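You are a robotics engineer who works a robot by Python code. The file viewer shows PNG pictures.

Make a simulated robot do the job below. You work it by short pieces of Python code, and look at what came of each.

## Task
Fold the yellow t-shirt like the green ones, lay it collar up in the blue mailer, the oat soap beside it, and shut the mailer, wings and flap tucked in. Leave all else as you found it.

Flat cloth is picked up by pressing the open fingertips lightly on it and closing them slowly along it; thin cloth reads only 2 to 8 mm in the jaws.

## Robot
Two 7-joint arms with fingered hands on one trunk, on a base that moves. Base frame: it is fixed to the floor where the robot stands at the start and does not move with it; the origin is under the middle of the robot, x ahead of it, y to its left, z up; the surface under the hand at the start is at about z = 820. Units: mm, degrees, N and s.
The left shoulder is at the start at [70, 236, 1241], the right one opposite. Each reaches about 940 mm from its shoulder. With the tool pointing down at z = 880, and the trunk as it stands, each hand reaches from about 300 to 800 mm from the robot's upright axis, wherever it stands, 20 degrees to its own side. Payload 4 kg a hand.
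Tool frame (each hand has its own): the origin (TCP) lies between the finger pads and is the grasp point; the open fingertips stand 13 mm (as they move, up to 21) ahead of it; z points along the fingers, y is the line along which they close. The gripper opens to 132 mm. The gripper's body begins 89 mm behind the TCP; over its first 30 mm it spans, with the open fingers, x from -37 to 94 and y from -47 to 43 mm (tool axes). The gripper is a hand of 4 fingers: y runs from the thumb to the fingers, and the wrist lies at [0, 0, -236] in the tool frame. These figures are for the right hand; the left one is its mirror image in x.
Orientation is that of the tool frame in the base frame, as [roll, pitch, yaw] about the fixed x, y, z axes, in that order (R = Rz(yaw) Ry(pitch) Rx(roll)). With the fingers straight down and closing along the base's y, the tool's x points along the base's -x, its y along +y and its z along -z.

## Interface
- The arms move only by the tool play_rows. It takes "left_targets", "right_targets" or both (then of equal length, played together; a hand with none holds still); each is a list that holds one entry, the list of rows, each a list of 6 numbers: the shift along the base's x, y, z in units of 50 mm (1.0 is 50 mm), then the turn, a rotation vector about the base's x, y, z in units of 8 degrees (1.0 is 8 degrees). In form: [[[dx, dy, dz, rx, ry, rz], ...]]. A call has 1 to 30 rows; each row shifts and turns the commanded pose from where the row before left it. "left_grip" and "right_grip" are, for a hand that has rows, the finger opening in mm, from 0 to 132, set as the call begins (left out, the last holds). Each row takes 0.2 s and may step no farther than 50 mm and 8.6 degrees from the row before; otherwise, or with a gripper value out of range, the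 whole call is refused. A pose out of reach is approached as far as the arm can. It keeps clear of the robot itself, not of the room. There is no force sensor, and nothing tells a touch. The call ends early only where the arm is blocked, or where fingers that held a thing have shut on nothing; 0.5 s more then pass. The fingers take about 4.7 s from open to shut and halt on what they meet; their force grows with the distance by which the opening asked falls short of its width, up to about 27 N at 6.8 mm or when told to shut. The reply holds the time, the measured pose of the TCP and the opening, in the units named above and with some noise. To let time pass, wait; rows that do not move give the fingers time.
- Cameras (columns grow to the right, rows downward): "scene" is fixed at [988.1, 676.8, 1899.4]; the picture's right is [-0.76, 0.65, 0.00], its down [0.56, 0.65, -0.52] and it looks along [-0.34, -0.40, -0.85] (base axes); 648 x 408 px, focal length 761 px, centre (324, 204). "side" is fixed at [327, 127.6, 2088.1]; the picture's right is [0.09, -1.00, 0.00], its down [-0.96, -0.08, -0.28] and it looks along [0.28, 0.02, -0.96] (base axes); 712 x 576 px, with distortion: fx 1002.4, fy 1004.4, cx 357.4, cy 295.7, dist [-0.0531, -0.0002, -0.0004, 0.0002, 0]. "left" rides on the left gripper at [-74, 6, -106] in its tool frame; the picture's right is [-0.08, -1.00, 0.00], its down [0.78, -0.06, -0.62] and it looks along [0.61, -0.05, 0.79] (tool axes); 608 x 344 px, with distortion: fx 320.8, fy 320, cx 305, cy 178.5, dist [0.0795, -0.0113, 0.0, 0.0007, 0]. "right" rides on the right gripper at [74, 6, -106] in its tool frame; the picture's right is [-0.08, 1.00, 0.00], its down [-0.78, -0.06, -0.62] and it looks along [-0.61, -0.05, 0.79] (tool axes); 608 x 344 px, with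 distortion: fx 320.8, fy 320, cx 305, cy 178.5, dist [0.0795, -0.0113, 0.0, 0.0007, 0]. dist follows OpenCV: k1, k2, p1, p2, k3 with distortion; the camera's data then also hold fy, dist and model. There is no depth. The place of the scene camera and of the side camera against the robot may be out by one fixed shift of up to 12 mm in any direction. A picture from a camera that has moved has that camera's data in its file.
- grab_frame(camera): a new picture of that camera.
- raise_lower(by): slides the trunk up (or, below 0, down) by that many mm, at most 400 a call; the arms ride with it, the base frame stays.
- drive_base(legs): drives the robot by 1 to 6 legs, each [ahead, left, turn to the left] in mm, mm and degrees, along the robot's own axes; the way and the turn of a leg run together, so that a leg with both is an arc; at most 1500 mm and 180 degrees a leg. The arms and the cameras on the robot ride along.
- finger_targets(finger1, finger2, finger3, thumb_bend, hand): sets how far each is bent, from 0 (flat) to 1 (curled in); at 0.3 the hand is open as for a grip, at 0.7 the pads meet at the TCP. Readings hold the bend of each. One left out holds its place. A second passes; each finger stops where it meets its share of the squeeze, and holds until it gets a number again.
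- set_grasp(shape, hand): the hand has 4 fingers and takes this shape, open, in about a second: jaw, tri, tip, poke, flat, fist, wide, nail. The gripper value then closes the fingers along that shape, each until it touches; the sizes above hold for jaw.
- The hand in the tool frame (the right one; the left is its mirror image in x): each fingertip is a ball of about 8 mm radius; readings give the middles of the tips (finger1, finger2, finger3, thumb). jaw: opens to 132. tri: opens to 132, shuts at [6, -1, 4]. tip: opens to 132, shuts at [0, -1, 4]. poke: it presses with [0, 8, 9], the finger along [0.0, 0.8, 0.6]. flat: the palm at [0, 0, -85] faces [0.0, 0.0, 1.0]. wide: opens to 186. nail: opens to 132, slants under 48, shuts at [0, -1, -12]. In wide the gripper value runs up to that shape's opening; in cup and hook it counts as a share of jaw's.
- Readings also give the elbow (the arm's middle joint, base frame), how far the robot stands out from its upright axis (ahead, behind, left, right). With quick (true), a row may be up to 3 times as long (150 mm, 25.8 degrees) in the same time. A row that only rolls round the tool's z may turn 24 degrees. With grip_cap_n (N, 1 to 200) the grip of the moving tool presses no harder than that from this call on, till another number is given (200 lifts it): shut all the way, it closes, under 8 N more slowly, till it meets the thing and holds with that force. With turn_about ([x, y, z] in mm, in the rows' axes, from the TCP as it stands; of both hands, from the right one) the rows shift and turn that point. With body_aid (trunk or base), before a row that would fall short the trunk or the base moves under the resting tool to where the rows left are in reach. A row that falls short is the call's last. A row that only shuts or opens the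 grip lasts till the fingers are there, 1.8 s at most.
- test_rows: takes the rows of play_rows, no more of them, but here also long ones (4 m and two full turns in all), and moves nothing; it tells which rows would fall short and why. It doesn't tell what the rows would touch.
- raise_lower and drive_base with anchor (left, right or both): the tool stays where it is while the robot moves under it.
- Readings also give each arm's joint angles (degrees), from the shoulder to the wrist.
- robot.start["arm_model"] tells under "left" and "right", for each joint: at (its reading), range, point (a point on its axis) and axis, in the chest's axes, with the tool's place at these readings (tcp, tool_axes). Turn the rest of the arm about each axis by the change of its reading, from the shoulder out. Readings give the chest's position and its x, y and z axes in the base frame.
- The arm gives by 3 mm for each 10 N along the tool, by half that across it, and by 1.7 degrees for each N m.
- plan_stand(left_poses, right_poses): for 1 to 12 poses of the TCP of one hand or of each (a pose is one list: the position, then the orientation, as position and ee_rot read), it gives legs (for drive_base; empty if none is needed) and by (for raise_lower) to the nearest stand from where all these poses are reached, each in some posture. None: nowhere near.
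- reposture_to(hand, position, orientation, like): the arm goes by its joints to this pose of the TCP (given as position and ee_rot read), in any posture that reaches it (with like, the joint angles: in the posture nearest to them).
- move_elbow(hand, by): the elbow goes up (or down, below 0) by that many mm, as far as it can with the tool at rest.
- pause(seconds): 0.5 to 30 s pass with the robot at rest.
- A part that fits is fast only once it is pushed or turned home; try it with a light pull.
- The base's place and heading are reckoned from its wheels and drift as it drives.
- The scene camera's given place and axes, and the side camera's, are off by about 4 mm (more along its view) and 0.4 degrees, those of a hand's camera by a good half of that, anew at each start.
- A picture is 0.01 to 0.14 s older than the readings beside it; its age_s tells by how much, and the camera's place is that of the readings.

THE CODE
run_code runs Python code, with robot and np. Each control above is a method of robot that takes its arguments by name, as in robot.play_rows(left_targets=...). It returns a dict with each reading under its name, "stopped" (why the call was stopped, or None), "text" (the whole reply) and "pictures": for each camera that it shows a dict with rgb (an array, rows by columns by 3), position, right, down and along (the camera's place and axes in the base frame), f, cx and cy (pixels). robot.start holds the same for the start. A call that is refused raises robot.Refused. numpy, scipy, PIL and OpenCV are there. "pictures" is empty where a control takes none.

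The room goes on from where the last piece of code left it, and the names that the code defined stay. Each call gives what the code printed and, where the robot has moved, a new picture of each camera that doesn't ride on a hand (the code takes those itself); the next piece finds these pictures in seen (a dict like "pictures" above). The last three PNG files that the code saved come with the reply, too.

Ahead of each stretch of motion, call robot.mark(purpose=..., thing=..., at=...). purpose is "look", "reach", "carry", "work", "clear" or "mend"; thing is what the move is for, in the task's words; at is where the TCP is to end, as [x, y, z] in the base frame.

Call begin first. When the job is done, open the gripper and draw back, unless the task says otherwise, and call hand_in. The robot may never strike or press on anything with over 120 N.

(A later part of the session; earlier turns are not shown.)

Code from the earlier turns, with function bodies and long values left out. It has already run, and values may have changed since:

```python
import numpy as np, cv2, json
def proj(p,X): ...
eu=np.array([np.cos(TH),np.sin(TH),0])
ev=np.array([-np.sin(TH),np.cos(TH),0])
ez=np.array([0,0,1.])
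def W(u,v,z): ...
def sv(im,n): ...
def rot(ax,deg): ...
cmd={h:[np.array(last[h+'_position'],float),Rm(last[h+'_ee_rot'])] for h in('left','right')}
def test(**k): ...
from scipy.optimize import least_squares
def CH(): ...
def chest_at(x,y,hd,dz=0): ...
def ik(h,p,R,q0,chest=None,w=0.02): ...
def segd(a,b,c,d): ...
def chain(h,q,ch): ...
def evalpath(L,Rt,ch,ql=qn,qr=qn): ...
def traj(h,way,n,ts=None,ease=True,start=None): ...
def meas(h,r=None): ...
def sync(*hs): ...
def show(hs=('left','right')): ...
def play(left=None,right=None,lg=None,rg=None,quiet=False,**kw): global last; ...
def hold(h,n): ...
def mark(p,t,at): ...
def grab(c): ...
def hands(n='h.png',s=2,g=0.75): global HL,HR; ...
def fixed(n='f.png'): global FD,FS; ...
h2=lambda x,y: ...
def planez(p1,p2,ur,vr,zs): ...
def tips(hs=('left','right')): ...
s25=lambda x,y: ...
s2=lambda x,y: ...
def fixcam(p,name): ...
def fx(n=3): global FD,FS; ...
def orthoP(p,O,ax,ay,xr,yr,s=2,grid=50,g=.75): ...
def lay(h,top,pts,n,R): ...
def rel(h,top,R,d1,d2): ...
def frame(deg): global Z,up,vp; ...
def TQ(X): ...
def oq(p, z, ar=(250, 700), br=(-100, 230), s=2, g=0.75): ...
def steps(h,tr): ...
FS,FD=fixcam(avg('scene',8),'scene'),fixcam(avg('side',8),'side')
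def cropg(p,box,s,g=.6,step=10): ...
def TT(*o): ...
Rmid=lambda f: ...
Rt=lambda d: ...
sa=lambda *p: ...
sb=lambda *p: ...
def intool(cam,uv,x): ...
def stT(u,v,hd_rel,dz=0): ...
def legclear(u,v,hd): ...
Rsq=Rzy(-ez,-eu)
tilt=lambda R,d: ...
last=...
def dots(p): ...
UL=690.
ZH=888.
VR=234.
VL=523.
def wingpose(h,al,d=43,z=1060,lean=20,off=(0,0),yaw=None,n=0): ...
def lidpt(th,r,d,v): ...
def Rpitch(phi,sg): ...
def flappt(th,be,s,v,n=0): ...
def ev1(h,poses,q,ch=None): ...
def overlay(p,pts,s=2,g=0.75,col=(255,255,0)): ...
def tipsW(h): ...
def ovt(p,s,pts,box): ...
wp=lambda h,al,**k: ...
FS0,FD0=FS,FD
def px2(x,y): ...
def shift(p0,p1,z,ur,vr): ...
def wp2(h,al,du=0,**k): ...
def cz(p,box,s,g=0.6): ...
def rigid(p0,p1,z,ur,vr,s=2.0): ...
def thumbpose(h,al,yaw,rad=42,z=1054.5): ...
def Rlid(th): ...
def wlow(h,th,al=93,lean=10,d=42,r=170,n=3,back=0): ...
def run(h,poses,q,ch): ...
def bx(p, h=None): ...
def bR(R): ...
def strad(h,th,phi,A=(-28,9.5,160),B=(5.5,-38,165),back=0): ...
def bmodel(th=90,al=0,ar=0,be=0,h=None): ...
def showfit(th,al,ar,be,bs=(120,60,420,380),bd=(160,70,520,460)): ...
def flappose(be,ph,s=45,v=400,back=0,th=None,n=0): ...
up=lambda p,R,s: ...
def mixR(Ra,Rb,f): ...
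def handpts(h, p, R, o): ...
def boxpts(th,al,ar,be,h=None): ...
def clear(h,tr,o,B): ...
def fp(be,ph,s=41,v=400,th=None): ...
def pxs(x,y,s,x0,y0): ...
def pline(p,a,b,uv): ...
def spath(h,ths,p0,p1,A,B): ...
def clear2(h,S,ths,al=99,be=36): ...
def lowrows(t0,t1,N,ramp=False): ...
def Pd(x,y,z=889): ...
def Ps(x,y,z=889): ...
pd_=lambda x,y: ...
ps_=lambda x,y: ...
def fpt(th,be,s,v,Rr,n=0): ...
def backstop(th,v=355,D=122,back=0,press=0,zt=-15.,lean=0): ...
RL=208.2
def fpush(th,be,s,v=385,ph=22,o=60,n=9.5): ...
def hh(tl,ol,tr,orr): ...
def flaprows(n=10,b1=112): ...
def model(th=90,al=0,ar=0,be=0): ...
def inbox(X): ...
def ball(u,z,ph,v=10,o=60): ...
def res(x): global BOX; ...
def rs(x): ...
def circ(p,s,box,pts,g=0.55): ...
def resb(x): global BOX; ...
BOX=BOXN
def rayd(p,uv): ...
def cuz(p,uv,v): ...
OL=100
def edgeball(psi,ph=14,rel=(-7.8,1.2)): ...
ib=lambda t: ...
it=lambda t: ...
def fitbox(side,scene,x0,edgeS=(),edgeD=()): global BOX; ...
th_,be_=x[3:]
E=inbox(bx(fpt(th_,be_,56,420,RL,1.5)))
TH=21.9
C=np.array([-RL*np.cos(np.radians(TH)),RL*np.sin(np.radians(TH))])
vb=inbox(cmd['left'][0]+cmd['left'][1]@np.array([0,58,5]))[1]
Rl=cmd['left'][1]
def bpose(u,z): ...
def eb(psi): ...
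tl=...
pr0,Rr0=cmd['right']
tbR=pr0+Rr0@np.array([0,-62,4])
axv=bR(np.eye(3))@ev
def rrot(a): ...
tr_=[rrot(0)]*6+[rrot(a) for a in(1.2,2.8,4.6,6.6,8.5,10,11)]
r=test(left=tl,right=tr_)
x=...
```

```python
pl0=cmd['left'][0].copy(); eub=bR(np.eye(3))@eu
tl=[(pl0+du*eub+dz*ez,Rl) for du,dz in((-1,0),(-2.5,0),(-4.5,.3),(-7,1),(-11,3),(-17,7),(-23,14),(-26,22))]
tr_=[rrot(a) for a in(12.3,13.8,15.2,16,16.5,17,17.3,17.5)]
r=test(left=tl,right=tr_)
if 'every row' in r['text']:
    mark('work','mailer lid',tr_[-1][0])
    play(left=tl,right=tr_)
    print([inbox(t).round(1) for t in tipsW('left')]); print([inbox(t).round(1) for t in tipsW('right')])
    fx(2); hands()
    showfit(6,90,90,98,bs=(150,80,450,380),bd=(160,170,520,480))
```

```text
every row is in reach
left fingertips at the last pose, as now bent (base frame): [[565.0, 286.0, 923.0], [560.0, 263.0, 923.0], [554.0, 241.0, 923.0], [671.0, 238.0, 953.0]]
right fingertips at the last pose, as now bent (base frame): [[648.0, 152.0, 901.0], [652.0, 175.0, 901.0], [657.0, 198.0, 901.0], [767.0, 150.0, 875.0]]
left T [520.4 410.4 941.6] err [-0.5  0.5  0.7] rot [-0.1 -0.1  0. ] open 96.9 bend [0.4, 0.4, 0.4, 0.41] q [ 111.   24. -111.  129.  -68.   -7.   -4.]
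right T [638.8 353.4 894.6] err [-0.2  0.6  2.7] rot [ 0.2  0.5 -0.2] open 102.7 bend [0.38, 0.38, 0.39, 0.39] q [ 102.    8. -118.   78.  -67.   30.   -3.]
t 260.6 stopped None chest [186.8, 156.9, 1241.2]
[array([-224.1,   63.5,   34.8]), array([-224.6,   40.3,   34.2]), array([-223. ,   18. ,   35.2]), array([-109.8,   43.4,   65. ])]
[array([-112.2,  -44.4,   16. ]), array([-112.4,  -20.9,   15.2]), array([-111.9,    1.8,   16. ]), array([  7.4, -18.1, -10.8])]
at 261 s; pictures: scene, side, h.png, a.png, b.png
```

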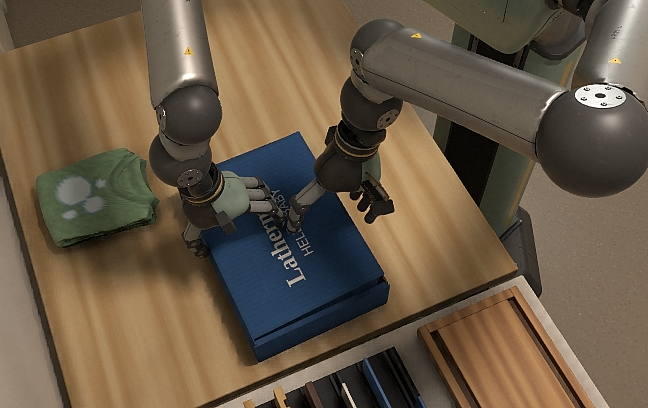

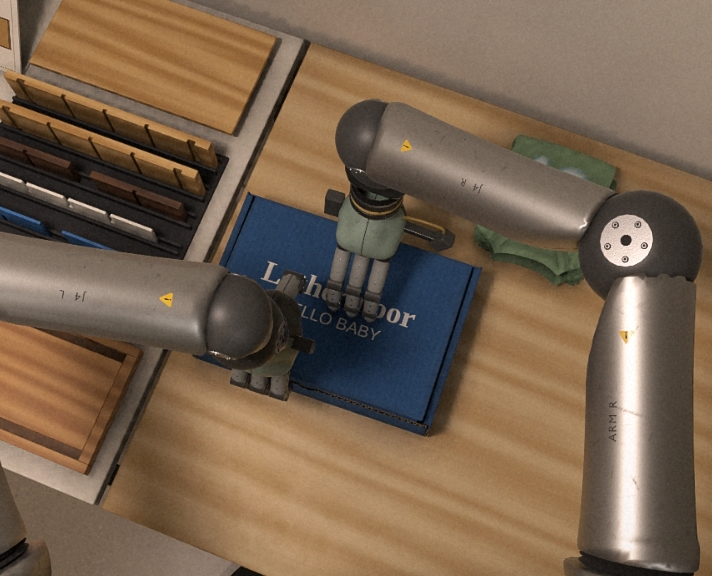

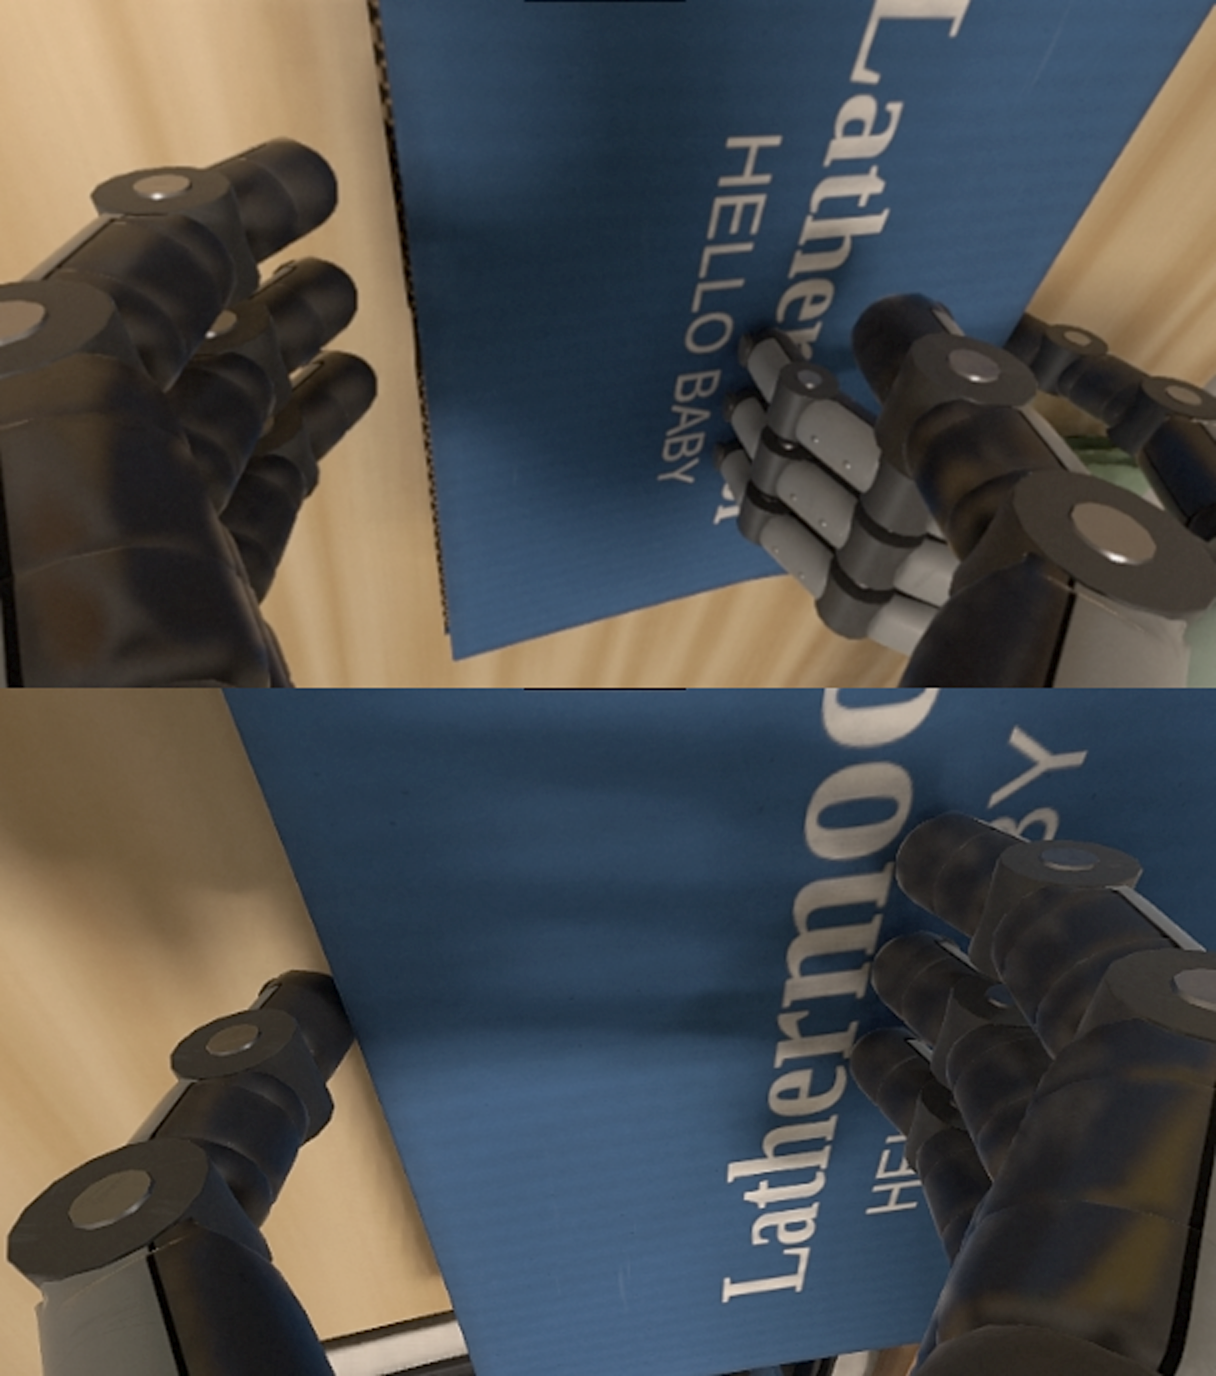

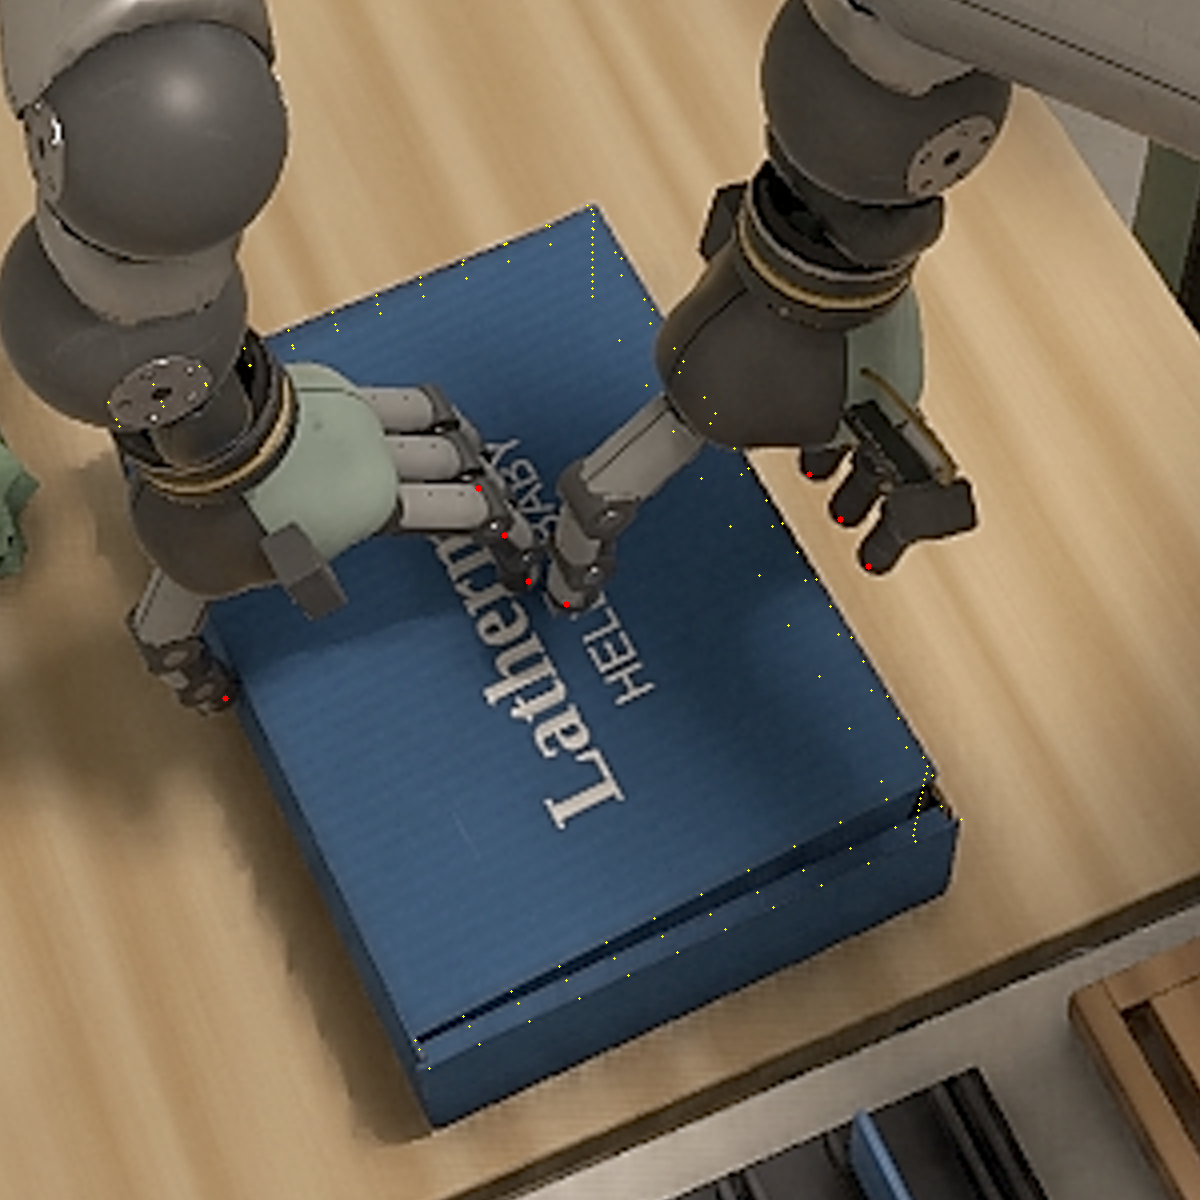

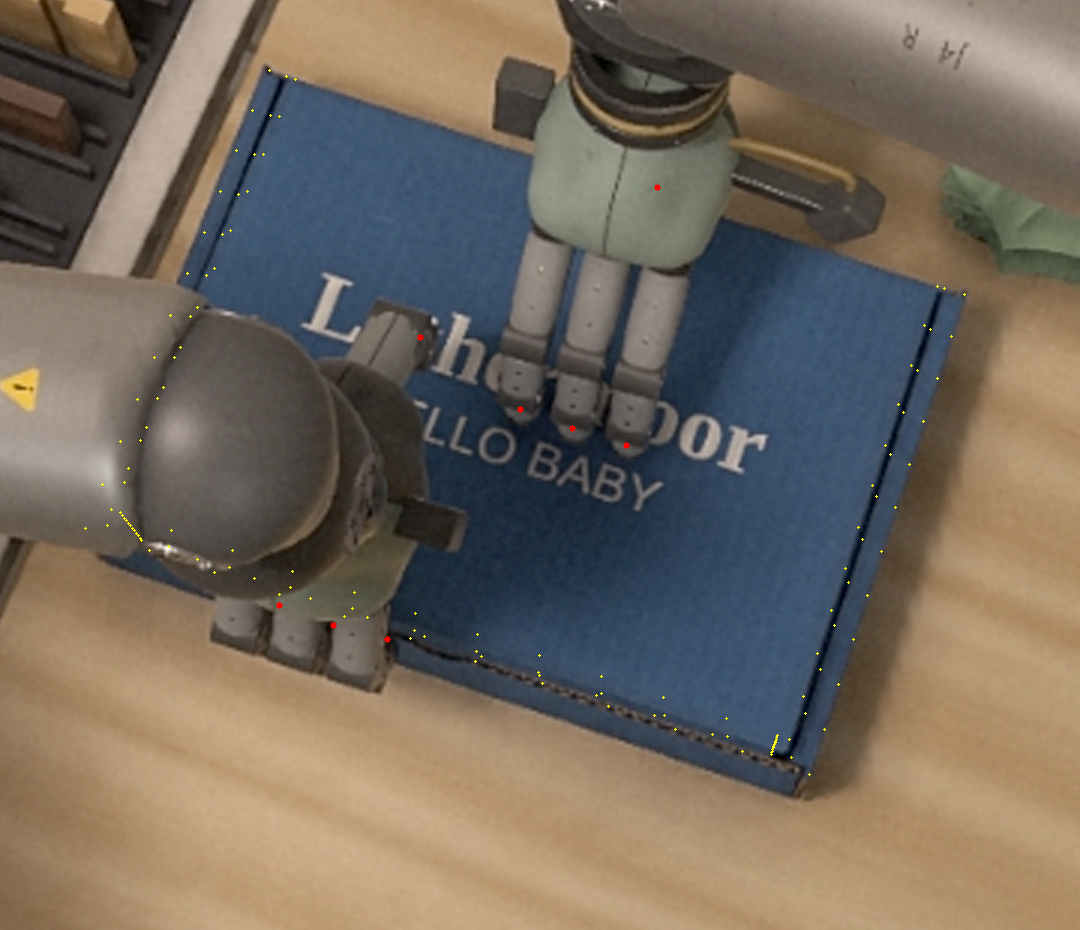

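```python
x=fitbox({'RL':(265,66),'RR':(966,293),'FR':(811,773),'cR':(791,753)},{'RL':(418,1064),'FL':(959,822),'cR':(595,204),'cL':(934,772)},[691,375,2,5,95])
vb=inbox(cmd['left'][0]+cmd['left'][1]@np.array([0,58,5]))[1]; print(ib(cmd['left']),vb)
tl=traj('left',[bpose(-205,36),bpose(-190,27),bpose(-188,6)],9)
tl+=[tl[-1]]*2
print([ib(t) for t in tl]); print(hh(tl,OL,hold('right',len(tl)),104))
r=test(left=tl)
if 'every row' in r['text']:
    mark('work','mailer lid',tl[-1][0])
    play(left=tl)
    print([inbox(t).round(1) for t in tipsW('left')]); print([inbox(t).round(1) for t in tipsW('right')])
    fx(2); hands()
    showfit(0,90,90,90,bs=(150,80,450,380),bd=(160,170,520,480))
```

```text
[690.6 373.7   1.8   4.9  95. ] [ 2.3  0.2  0.3 -0.  -0.7  1.2  0.4 -1.4  1.2  1.1  0.5 -1.  -1.  -0.5  1.2  2.   0. ]
[-223.5   34. ] 40.45442149877383
[array([-219.9,   34.9]), array([-214.4,   35.7]), array([-207.4,   36. ]), array([-199.1,   34.6]), array([-191.2,   29.2]), array([-189.2,   23.1]), array([-188.4,   16.2]), array([-188.1,   10.1]), array([-188.,    6.]), array([-188.,    6.]), array([-188.,    6.])]
[22, 22, 22, 20, 19, 20, 19, 19, 19, 19, 19]
every row is in reach
left fingertips at the last pose, as now bent (base frame): [[600.0, 277.0, 895.0], [594.0, 255.0, 895.0], [590.0, 232.0, 895.0], [705.0, 229.0, 925.0]]
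left T [556.3 411.4 914.5] err [-0.1  0.2  1.6] rot [ 0.1  0.2 -0.1] open 99.2 bend [0.4, 0.4, 0.4, 0.4] q [ 107.   21. -114.  120.  -65.   -8.  -10.]
t 263.2 stopped None chest [187.1, 156.8, 1240.9]
[array([-188.5,   63.8,    8.1]), array([-187.1,   41. ,    8.2]), array([-188.2,   17.5,    7.4]), array([-73.5,  43.6,  37.6])]
[array([-111.8,  -44.2,   12.4]), array([-112. ,  -20.7,   12.6]), array([-112.6,    2.1,   13.5]), array([  8. , -17.5, -12.3])]
at 263 s; pictures: scene, side, h.png, a.png, b.png
```

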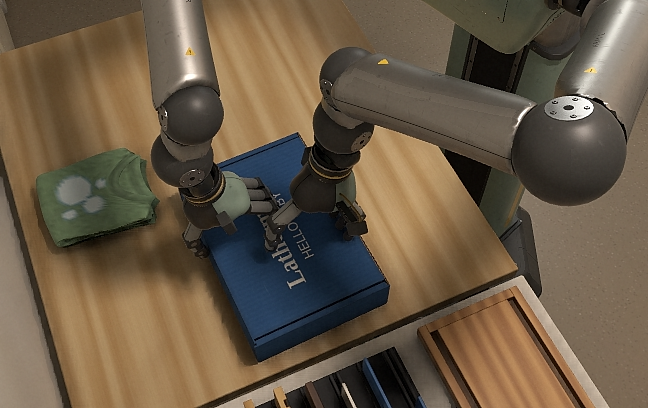

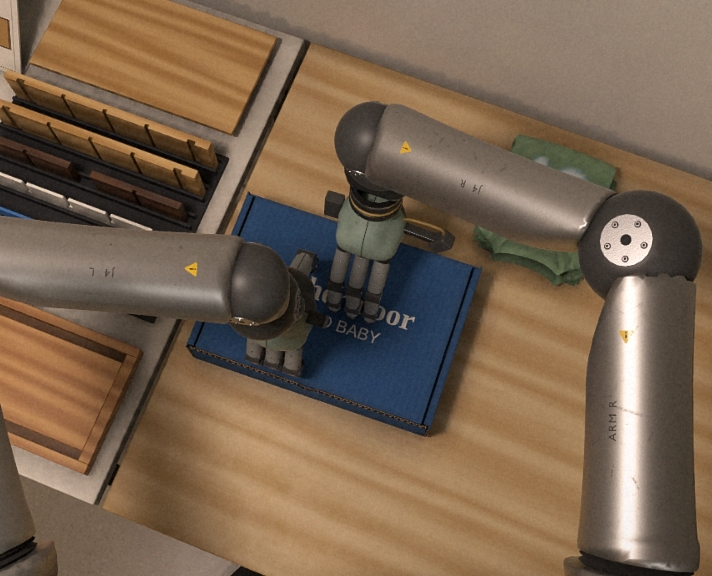

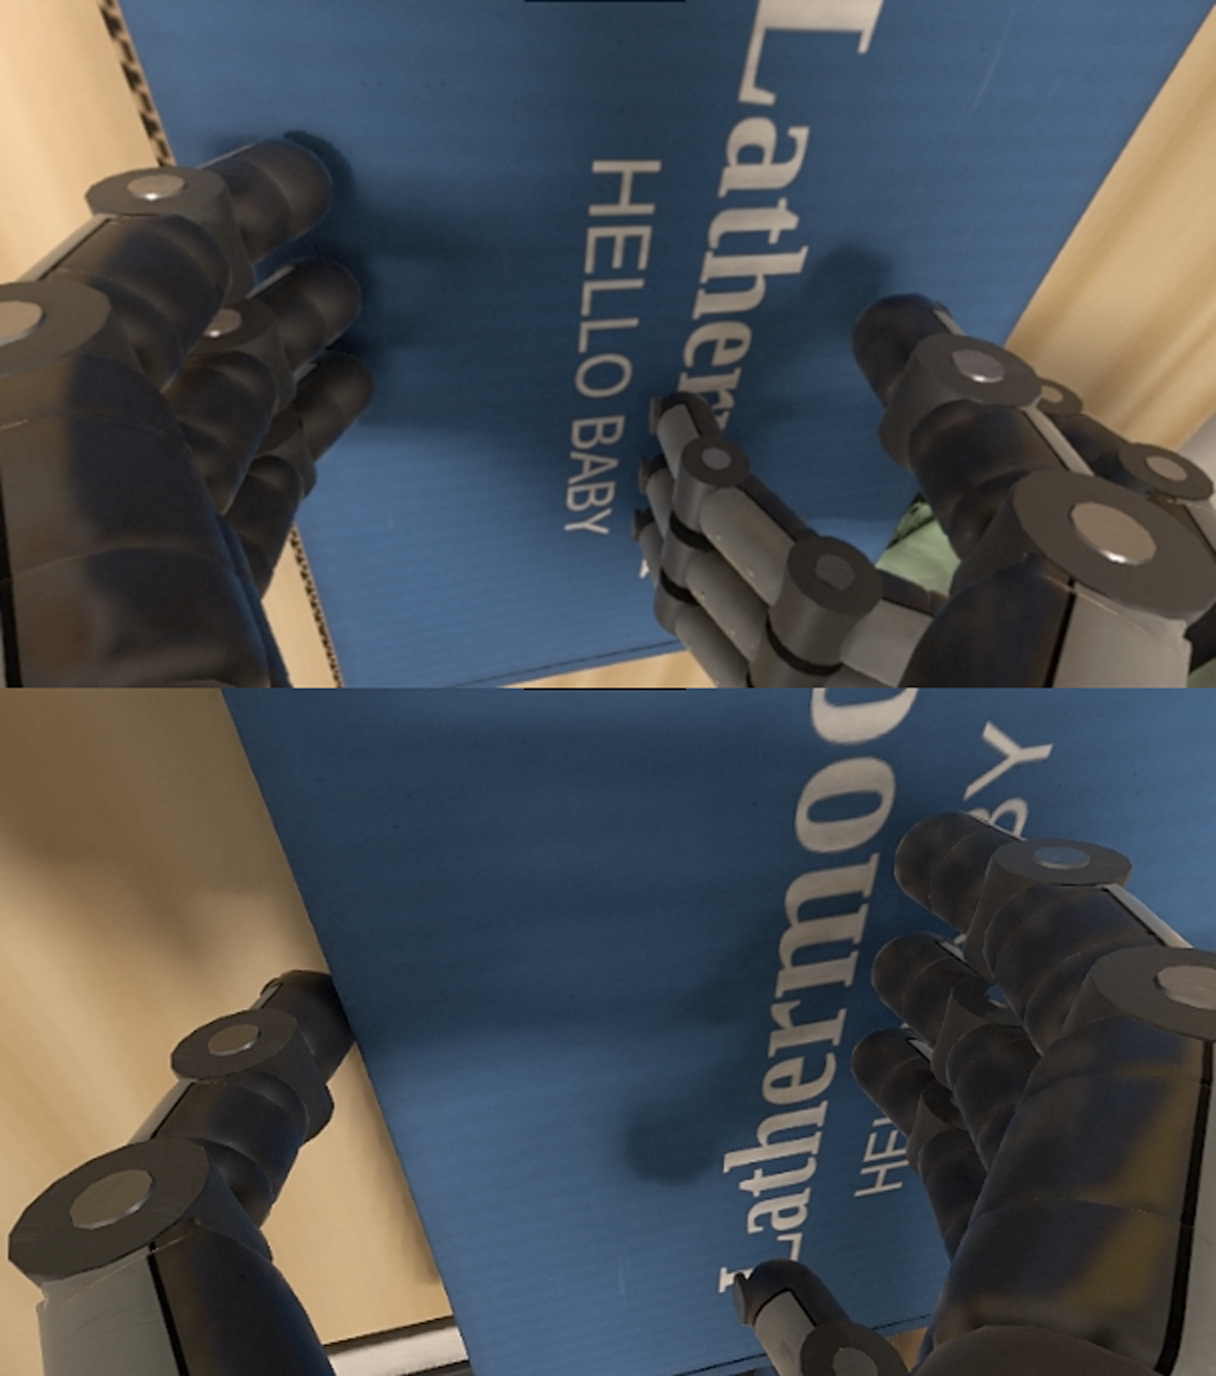

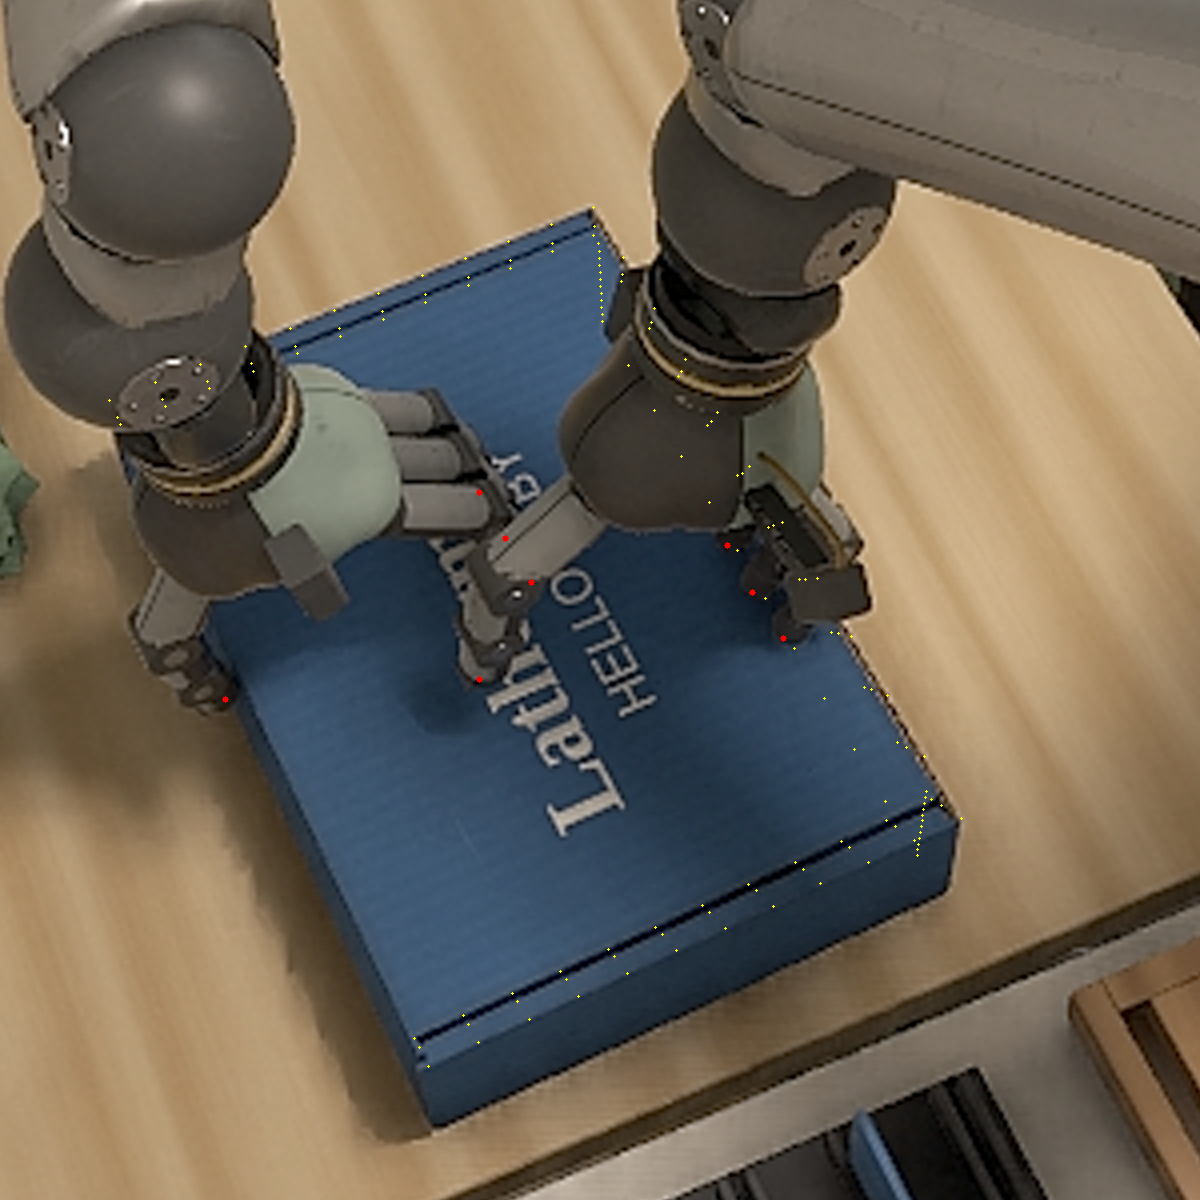

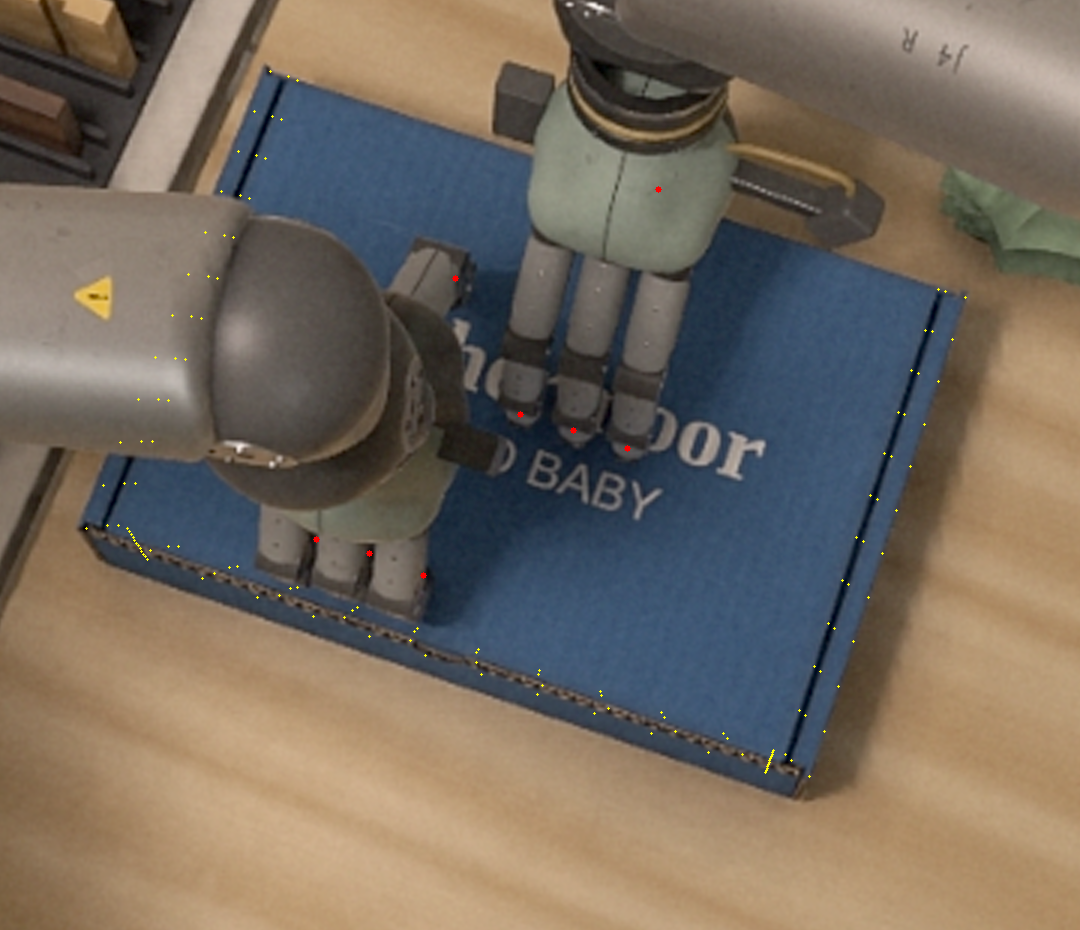

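```python
mark('work','mailer lid',bpose(-188,3.5)[0])
play(left=[bpose(-188,4.5),bpose(-188,3.2),bpose(-188,3.2)])
print([inbox(t).round(1) for t in tipsW('left')])
fx(2); FSp,FDp=FS,FD
pl0,Rl0=cmd['left']; pr0,Rr0=cmd['right']
tl=traj('left',[(pl0+W(-4,6,45),Rl0)],6); tr_=traj('right',[(pr0+W(5,-2,12),Rr0),(pr0+W(8,-10,50),Rr0)],6)
mark('clear','mailer lid',tl[-1][0])
play(left=tl,right=tr_)
fx(2); hands()
sv(np.hstack([cz(FSp,(320,200,410,330),7,0.6),cz(FS,(320,200,410,330),7,0.6)]),'a.png')
showfit(0,90,90,90,bs=(150,80,450,380),bd=(160,170,520,480))
```

```text
left T [555.7 411.4 912.3] err [-0.6  0.3  2.2] rot [0.  0.2 0. ] open 99.2 bend [0.4, 0.4, 0.4, 0.4] q [ 107.   21. -114.  120.  -65.   -9.  -10.]
t 263.9 stopped None chest [187.2, 156.7, 1241.0]
[array([-189. ,   63.8,    5.9]), array([-187.6,   41. ,    6. ]), array([-188.7,   17.5,    5.3]), array([-74. ,  43.8,  35.4])]
left T [552.1 417.6 956.5] err [-0.3  0.5  1.4] rot [-0.  -0.1  0. ] open 99.5 bend [0.4, 0.4, 0.4, 0.4] q [ 112.   24. -110.  123.  -68.   -3.  -10.]
right T [646.3 341.8 942.8] err [-0.7 -0.9  0.9] rot [-0.1  0.1 -0.1] open 104.1 bend [0.38, 0.38, 0.39, 0.39] q [ 107.   10. -116.   81.  -71.   33.   -4.]
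t 266.1 stopped None chest [187.0, 156.8, 1240.9]
at 266 s; pictures: scene, side, h.png, a.png, b.png
```

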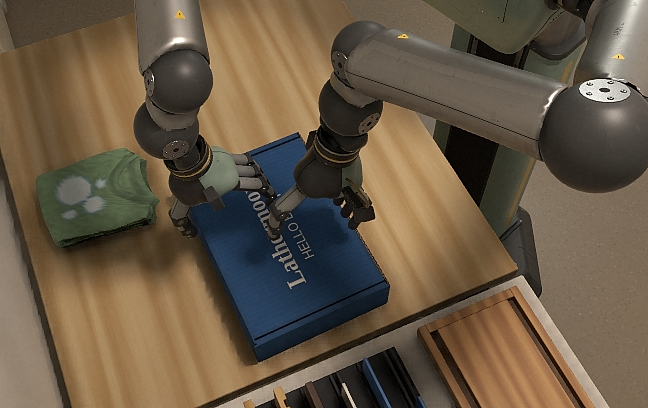

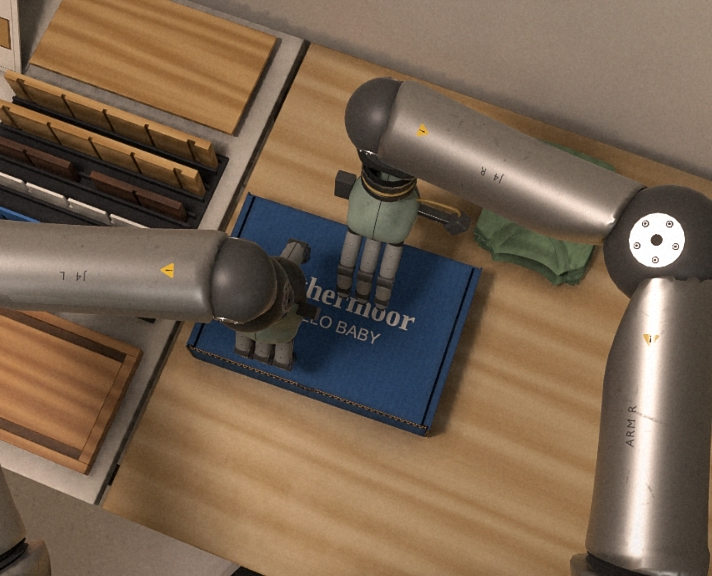

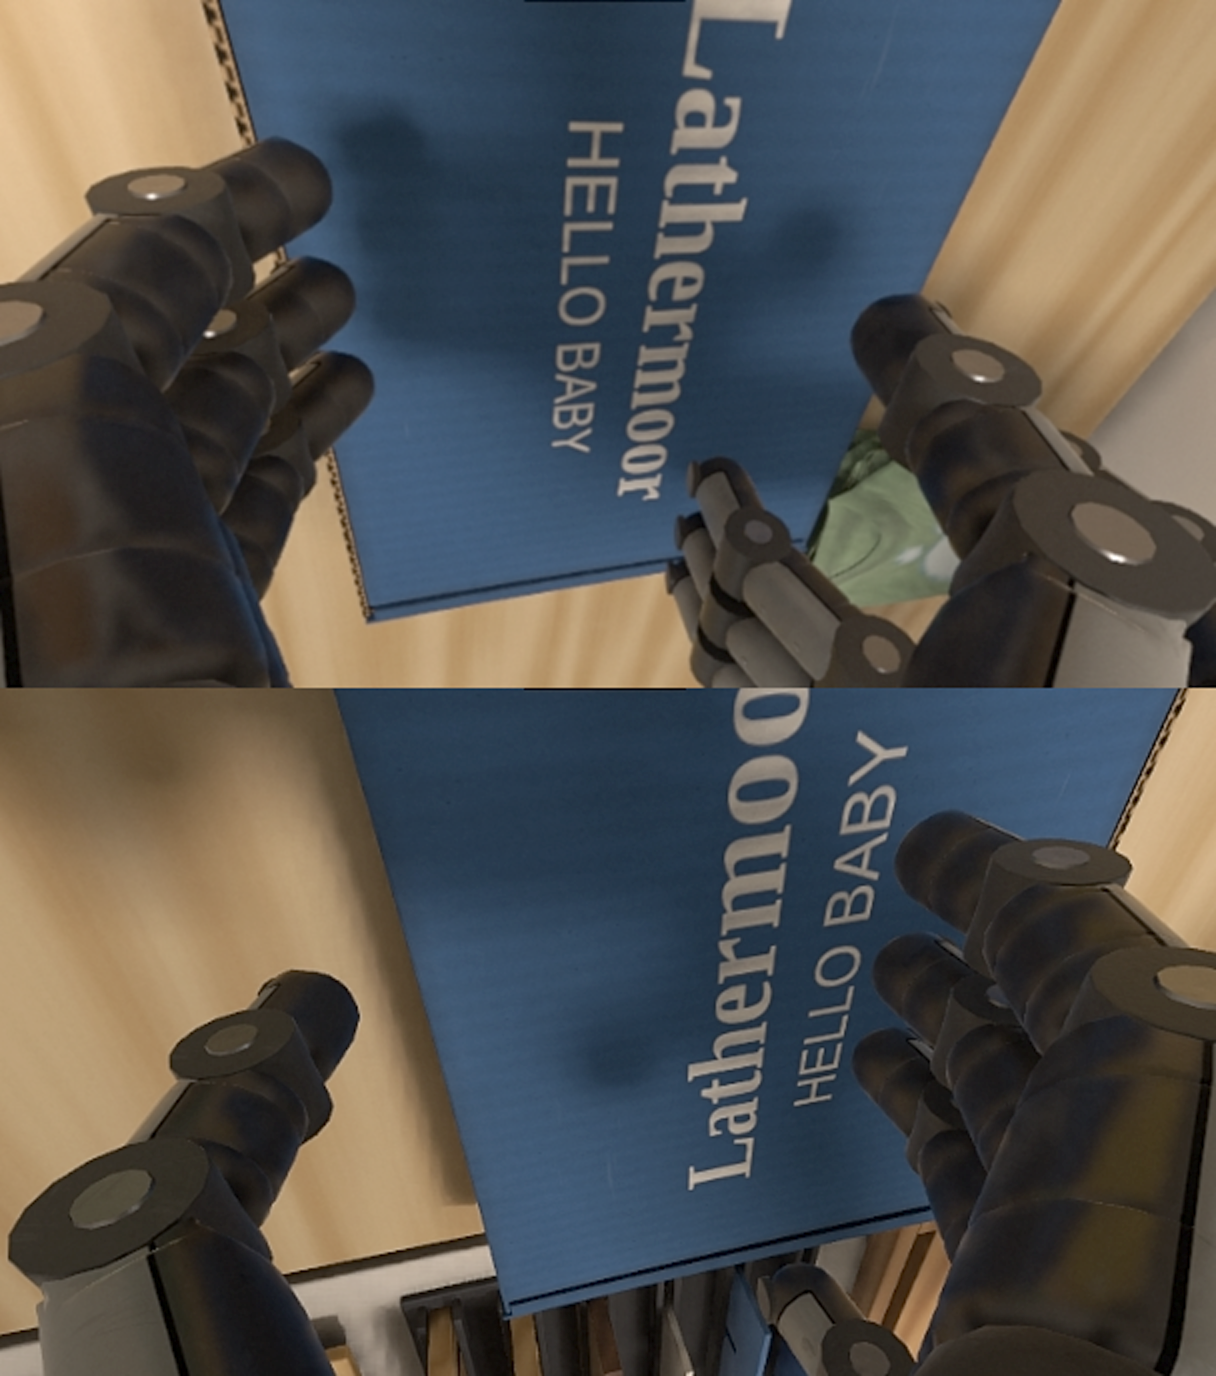

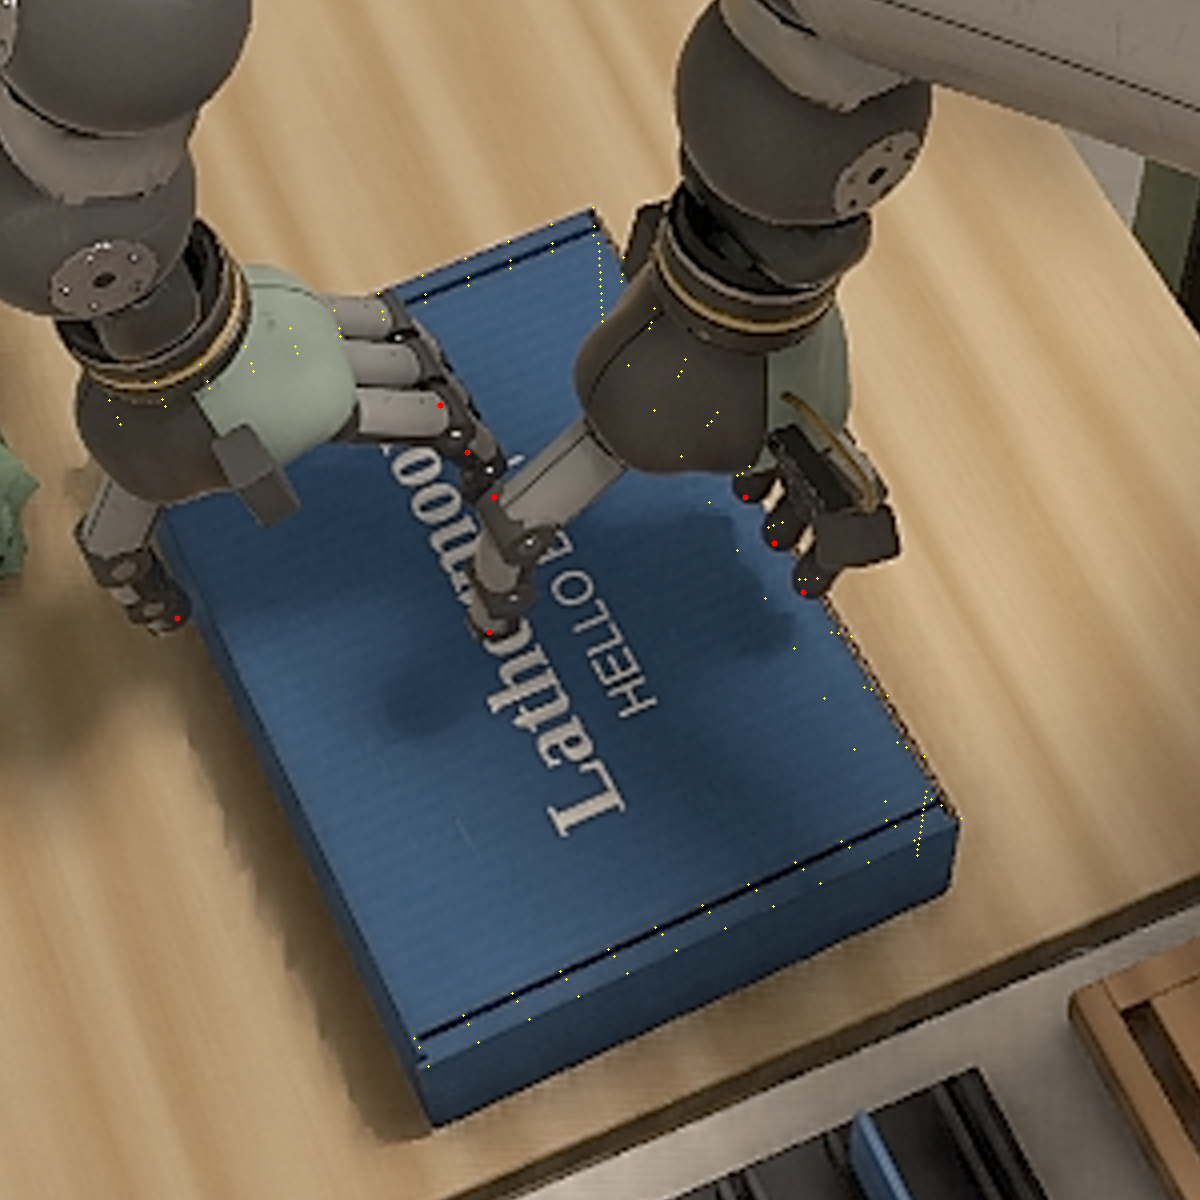

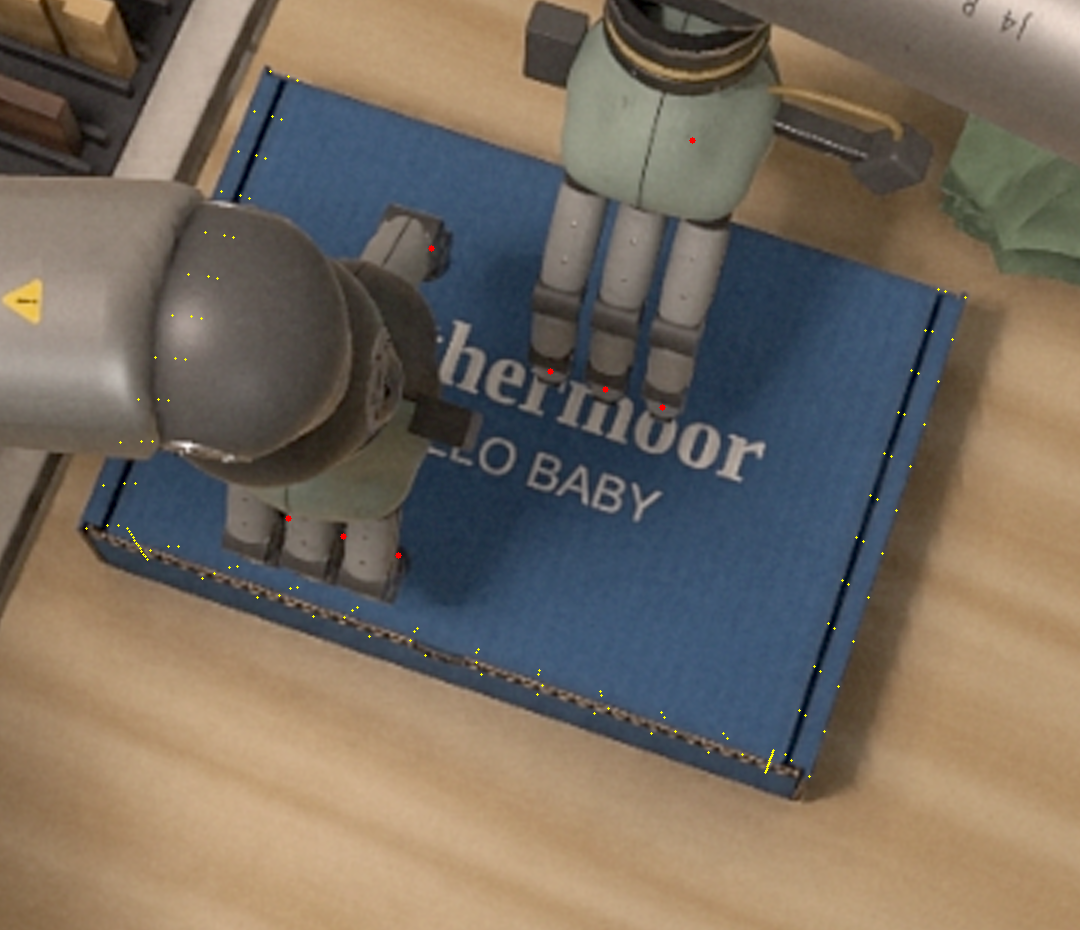

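```python
FSq,FDq=FS,FD
tl=traj('left',[(W(520,470,1020),Rl0),(W(450,610,1060),tilt(Rsq,10))],12)
tr_=traj('right',[(W(625,280,1005),None),(W(540,90,1050),tilt(Rsq,4))],12)
print(steps('left',tl),steps('right',tr_))
r=test(left=tl,right=tr_)
if 'every row' in r['text']:
    mark('clear','mailer',tr_[-1][0])
    play(left=tl,right=tr_)
    fx(3); FSr,FDr=FS,FD
    last=robot.pause(seconds=6)
    fx(3)
    print('lid print shift since release (mm)',shift(FSq,FS,889,(520,640),(440,510)),'during pause',shift(FSr,FS,889,(500,660),(260,500)))
    print('green',shift(FS0,FS,860,(740,900),(80,250)))
    sv(cz(FS,(150,90,450,380),4,0.7),'a.png'); sv(cz(FD,(160,110,640,460),2.5,0.7),'b.png')
    S0=robot.start['pictures']
    sv(np.vstack([np.hstack([S0['scene']['rgb'],FS['rgb']]),np.hstack([cv2.resize(S0['side']['rgb'],(648,524)),cv2.resize(FD['rgb'],(648,524))])]).astype(np.uint8),'c.png')
```

```text
(np.float64(27.0), np.float64(0.9)) (np.float64(32.4), np.float64(2.7))
right hand would fall short: row 12 (row 12: joint 4 at its end (1 is at the shoulder); short by 12.0 mm and 1.0 degrees; the last pose is in reach with the trunk moved by -50.0 mm; with body_aid the robot looks for a place from which the rows are in reach)
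left fingertips at the last pose, as now bent (base frame): [[553.0, 500.0, 1046.0], [546.0, 478.0, 1046.0], [540.0, 456.0, 1046.0], [658.0, 446.0, 1068.0]]
right fingertips at the last pose, as now bent (base frame): [[480.0, -69.0, 1040.0], [486.0, -47.0, 1041.0], [493.0, -25.0, 1041.0], [603.0, -80.0, 1052.0]]
at 266 s; pictures: scene, side
```

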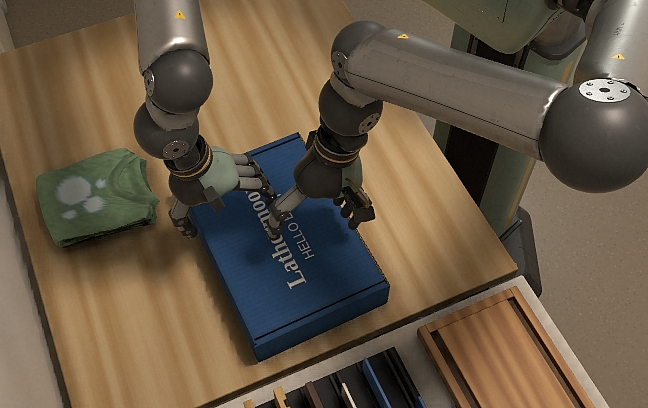

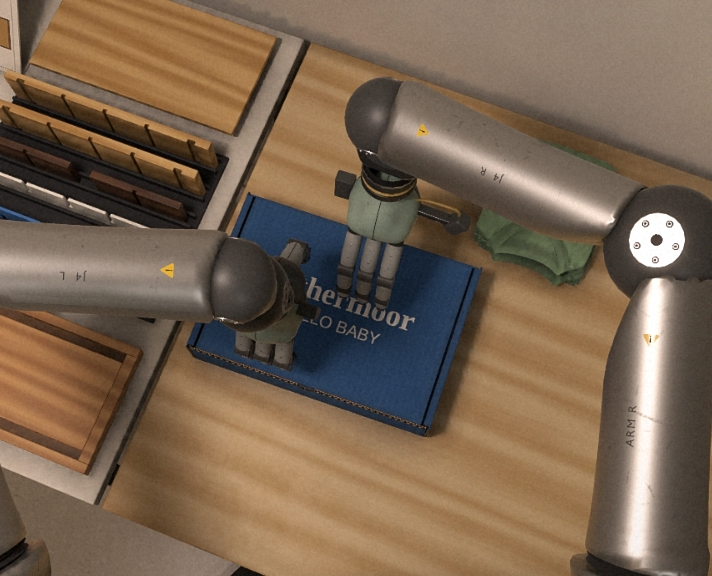

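```python
tr_=traj('right',[(W(630,280,1005),None),(W(570,80,1050),tilt(Rsq,-4))],12)
r=test(left=tl,right=tr_)
if 'every row' in r['text']:
    mark('clear','mailer',tr_[-1][0])
    play(left=tl,right=tr_)
    fx(3); FSr,FDr=FS,FD
    last=robot.pause(seconds=6)
    fx(3)
    print('lid print shift since release (mm)',shift(FSq,FS,889,(520,640),(440,510)),'during pause',shift(FSr,FS,889,(500,660),(260,500)))
    print('green',shift(FS0,FS,860,(740,900),(80,250)))
    sv(cz(FS,(150,90,450,380),4,0.7),'a.png'); sv(cz(FD,(160,110,640,460),2.5,0.7),'b.png')
    S0=robot.start['pictures']
    sv(np.vstack([np.hstack([S0['scene']['rgb'],FS['rgb']]),np.hstack([cv2.resize(S0['side']['rgb'],(648,524)),cv2.resize(FD['rgb'],(648,524))])]).astype(np.uint8),'c.png')
```

```text
every row is in reach
left fingertips at the last pose, as now bent (base frame): [[553.0, 500.0, 1046.0], [546.0, 478.0, 1046.0], [540.0, 456.0, 1046.0], [658.0, 446.0, 1068.0]]
right fingertips at the last pose, as now bent (base frame): [[505.0, -87.0, 1049.0], [511.0, -64.0, 1050.0], [518.0, -42.0, 1050.0], [628.0, -98.0, 1043.0]]
left T [ 449.8  610.1 1060.4] err [-0.2  0.1  0.4] rot [-0.1  0.1  0.2] open 99.5 bend [0.4, 0.4, 0.4, 0.4] q [ 138.   60. -121.  131.  -77.   17.  -42.]
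right T [ 569.    79.1 1050.6] err [-1.  -0.9  0.6] rot [0.1 0.1 0.1] open 104.1 bend [0.38, 0.38, 0.39, 0.39] q [ 142.   55. -127.  135.  -76.   29.    4.]
t 269.0 stopped None chest [184.7, 156.6, 1241.4]
lid print shift since release (mm) (0.0, 0.0, 0.94) during pause (-0.0, -0.0, 1.0)
green (0.0, -0.0, 0.95)
at 275 s; pictures: scene, side, a.png, b.png, c.png
```

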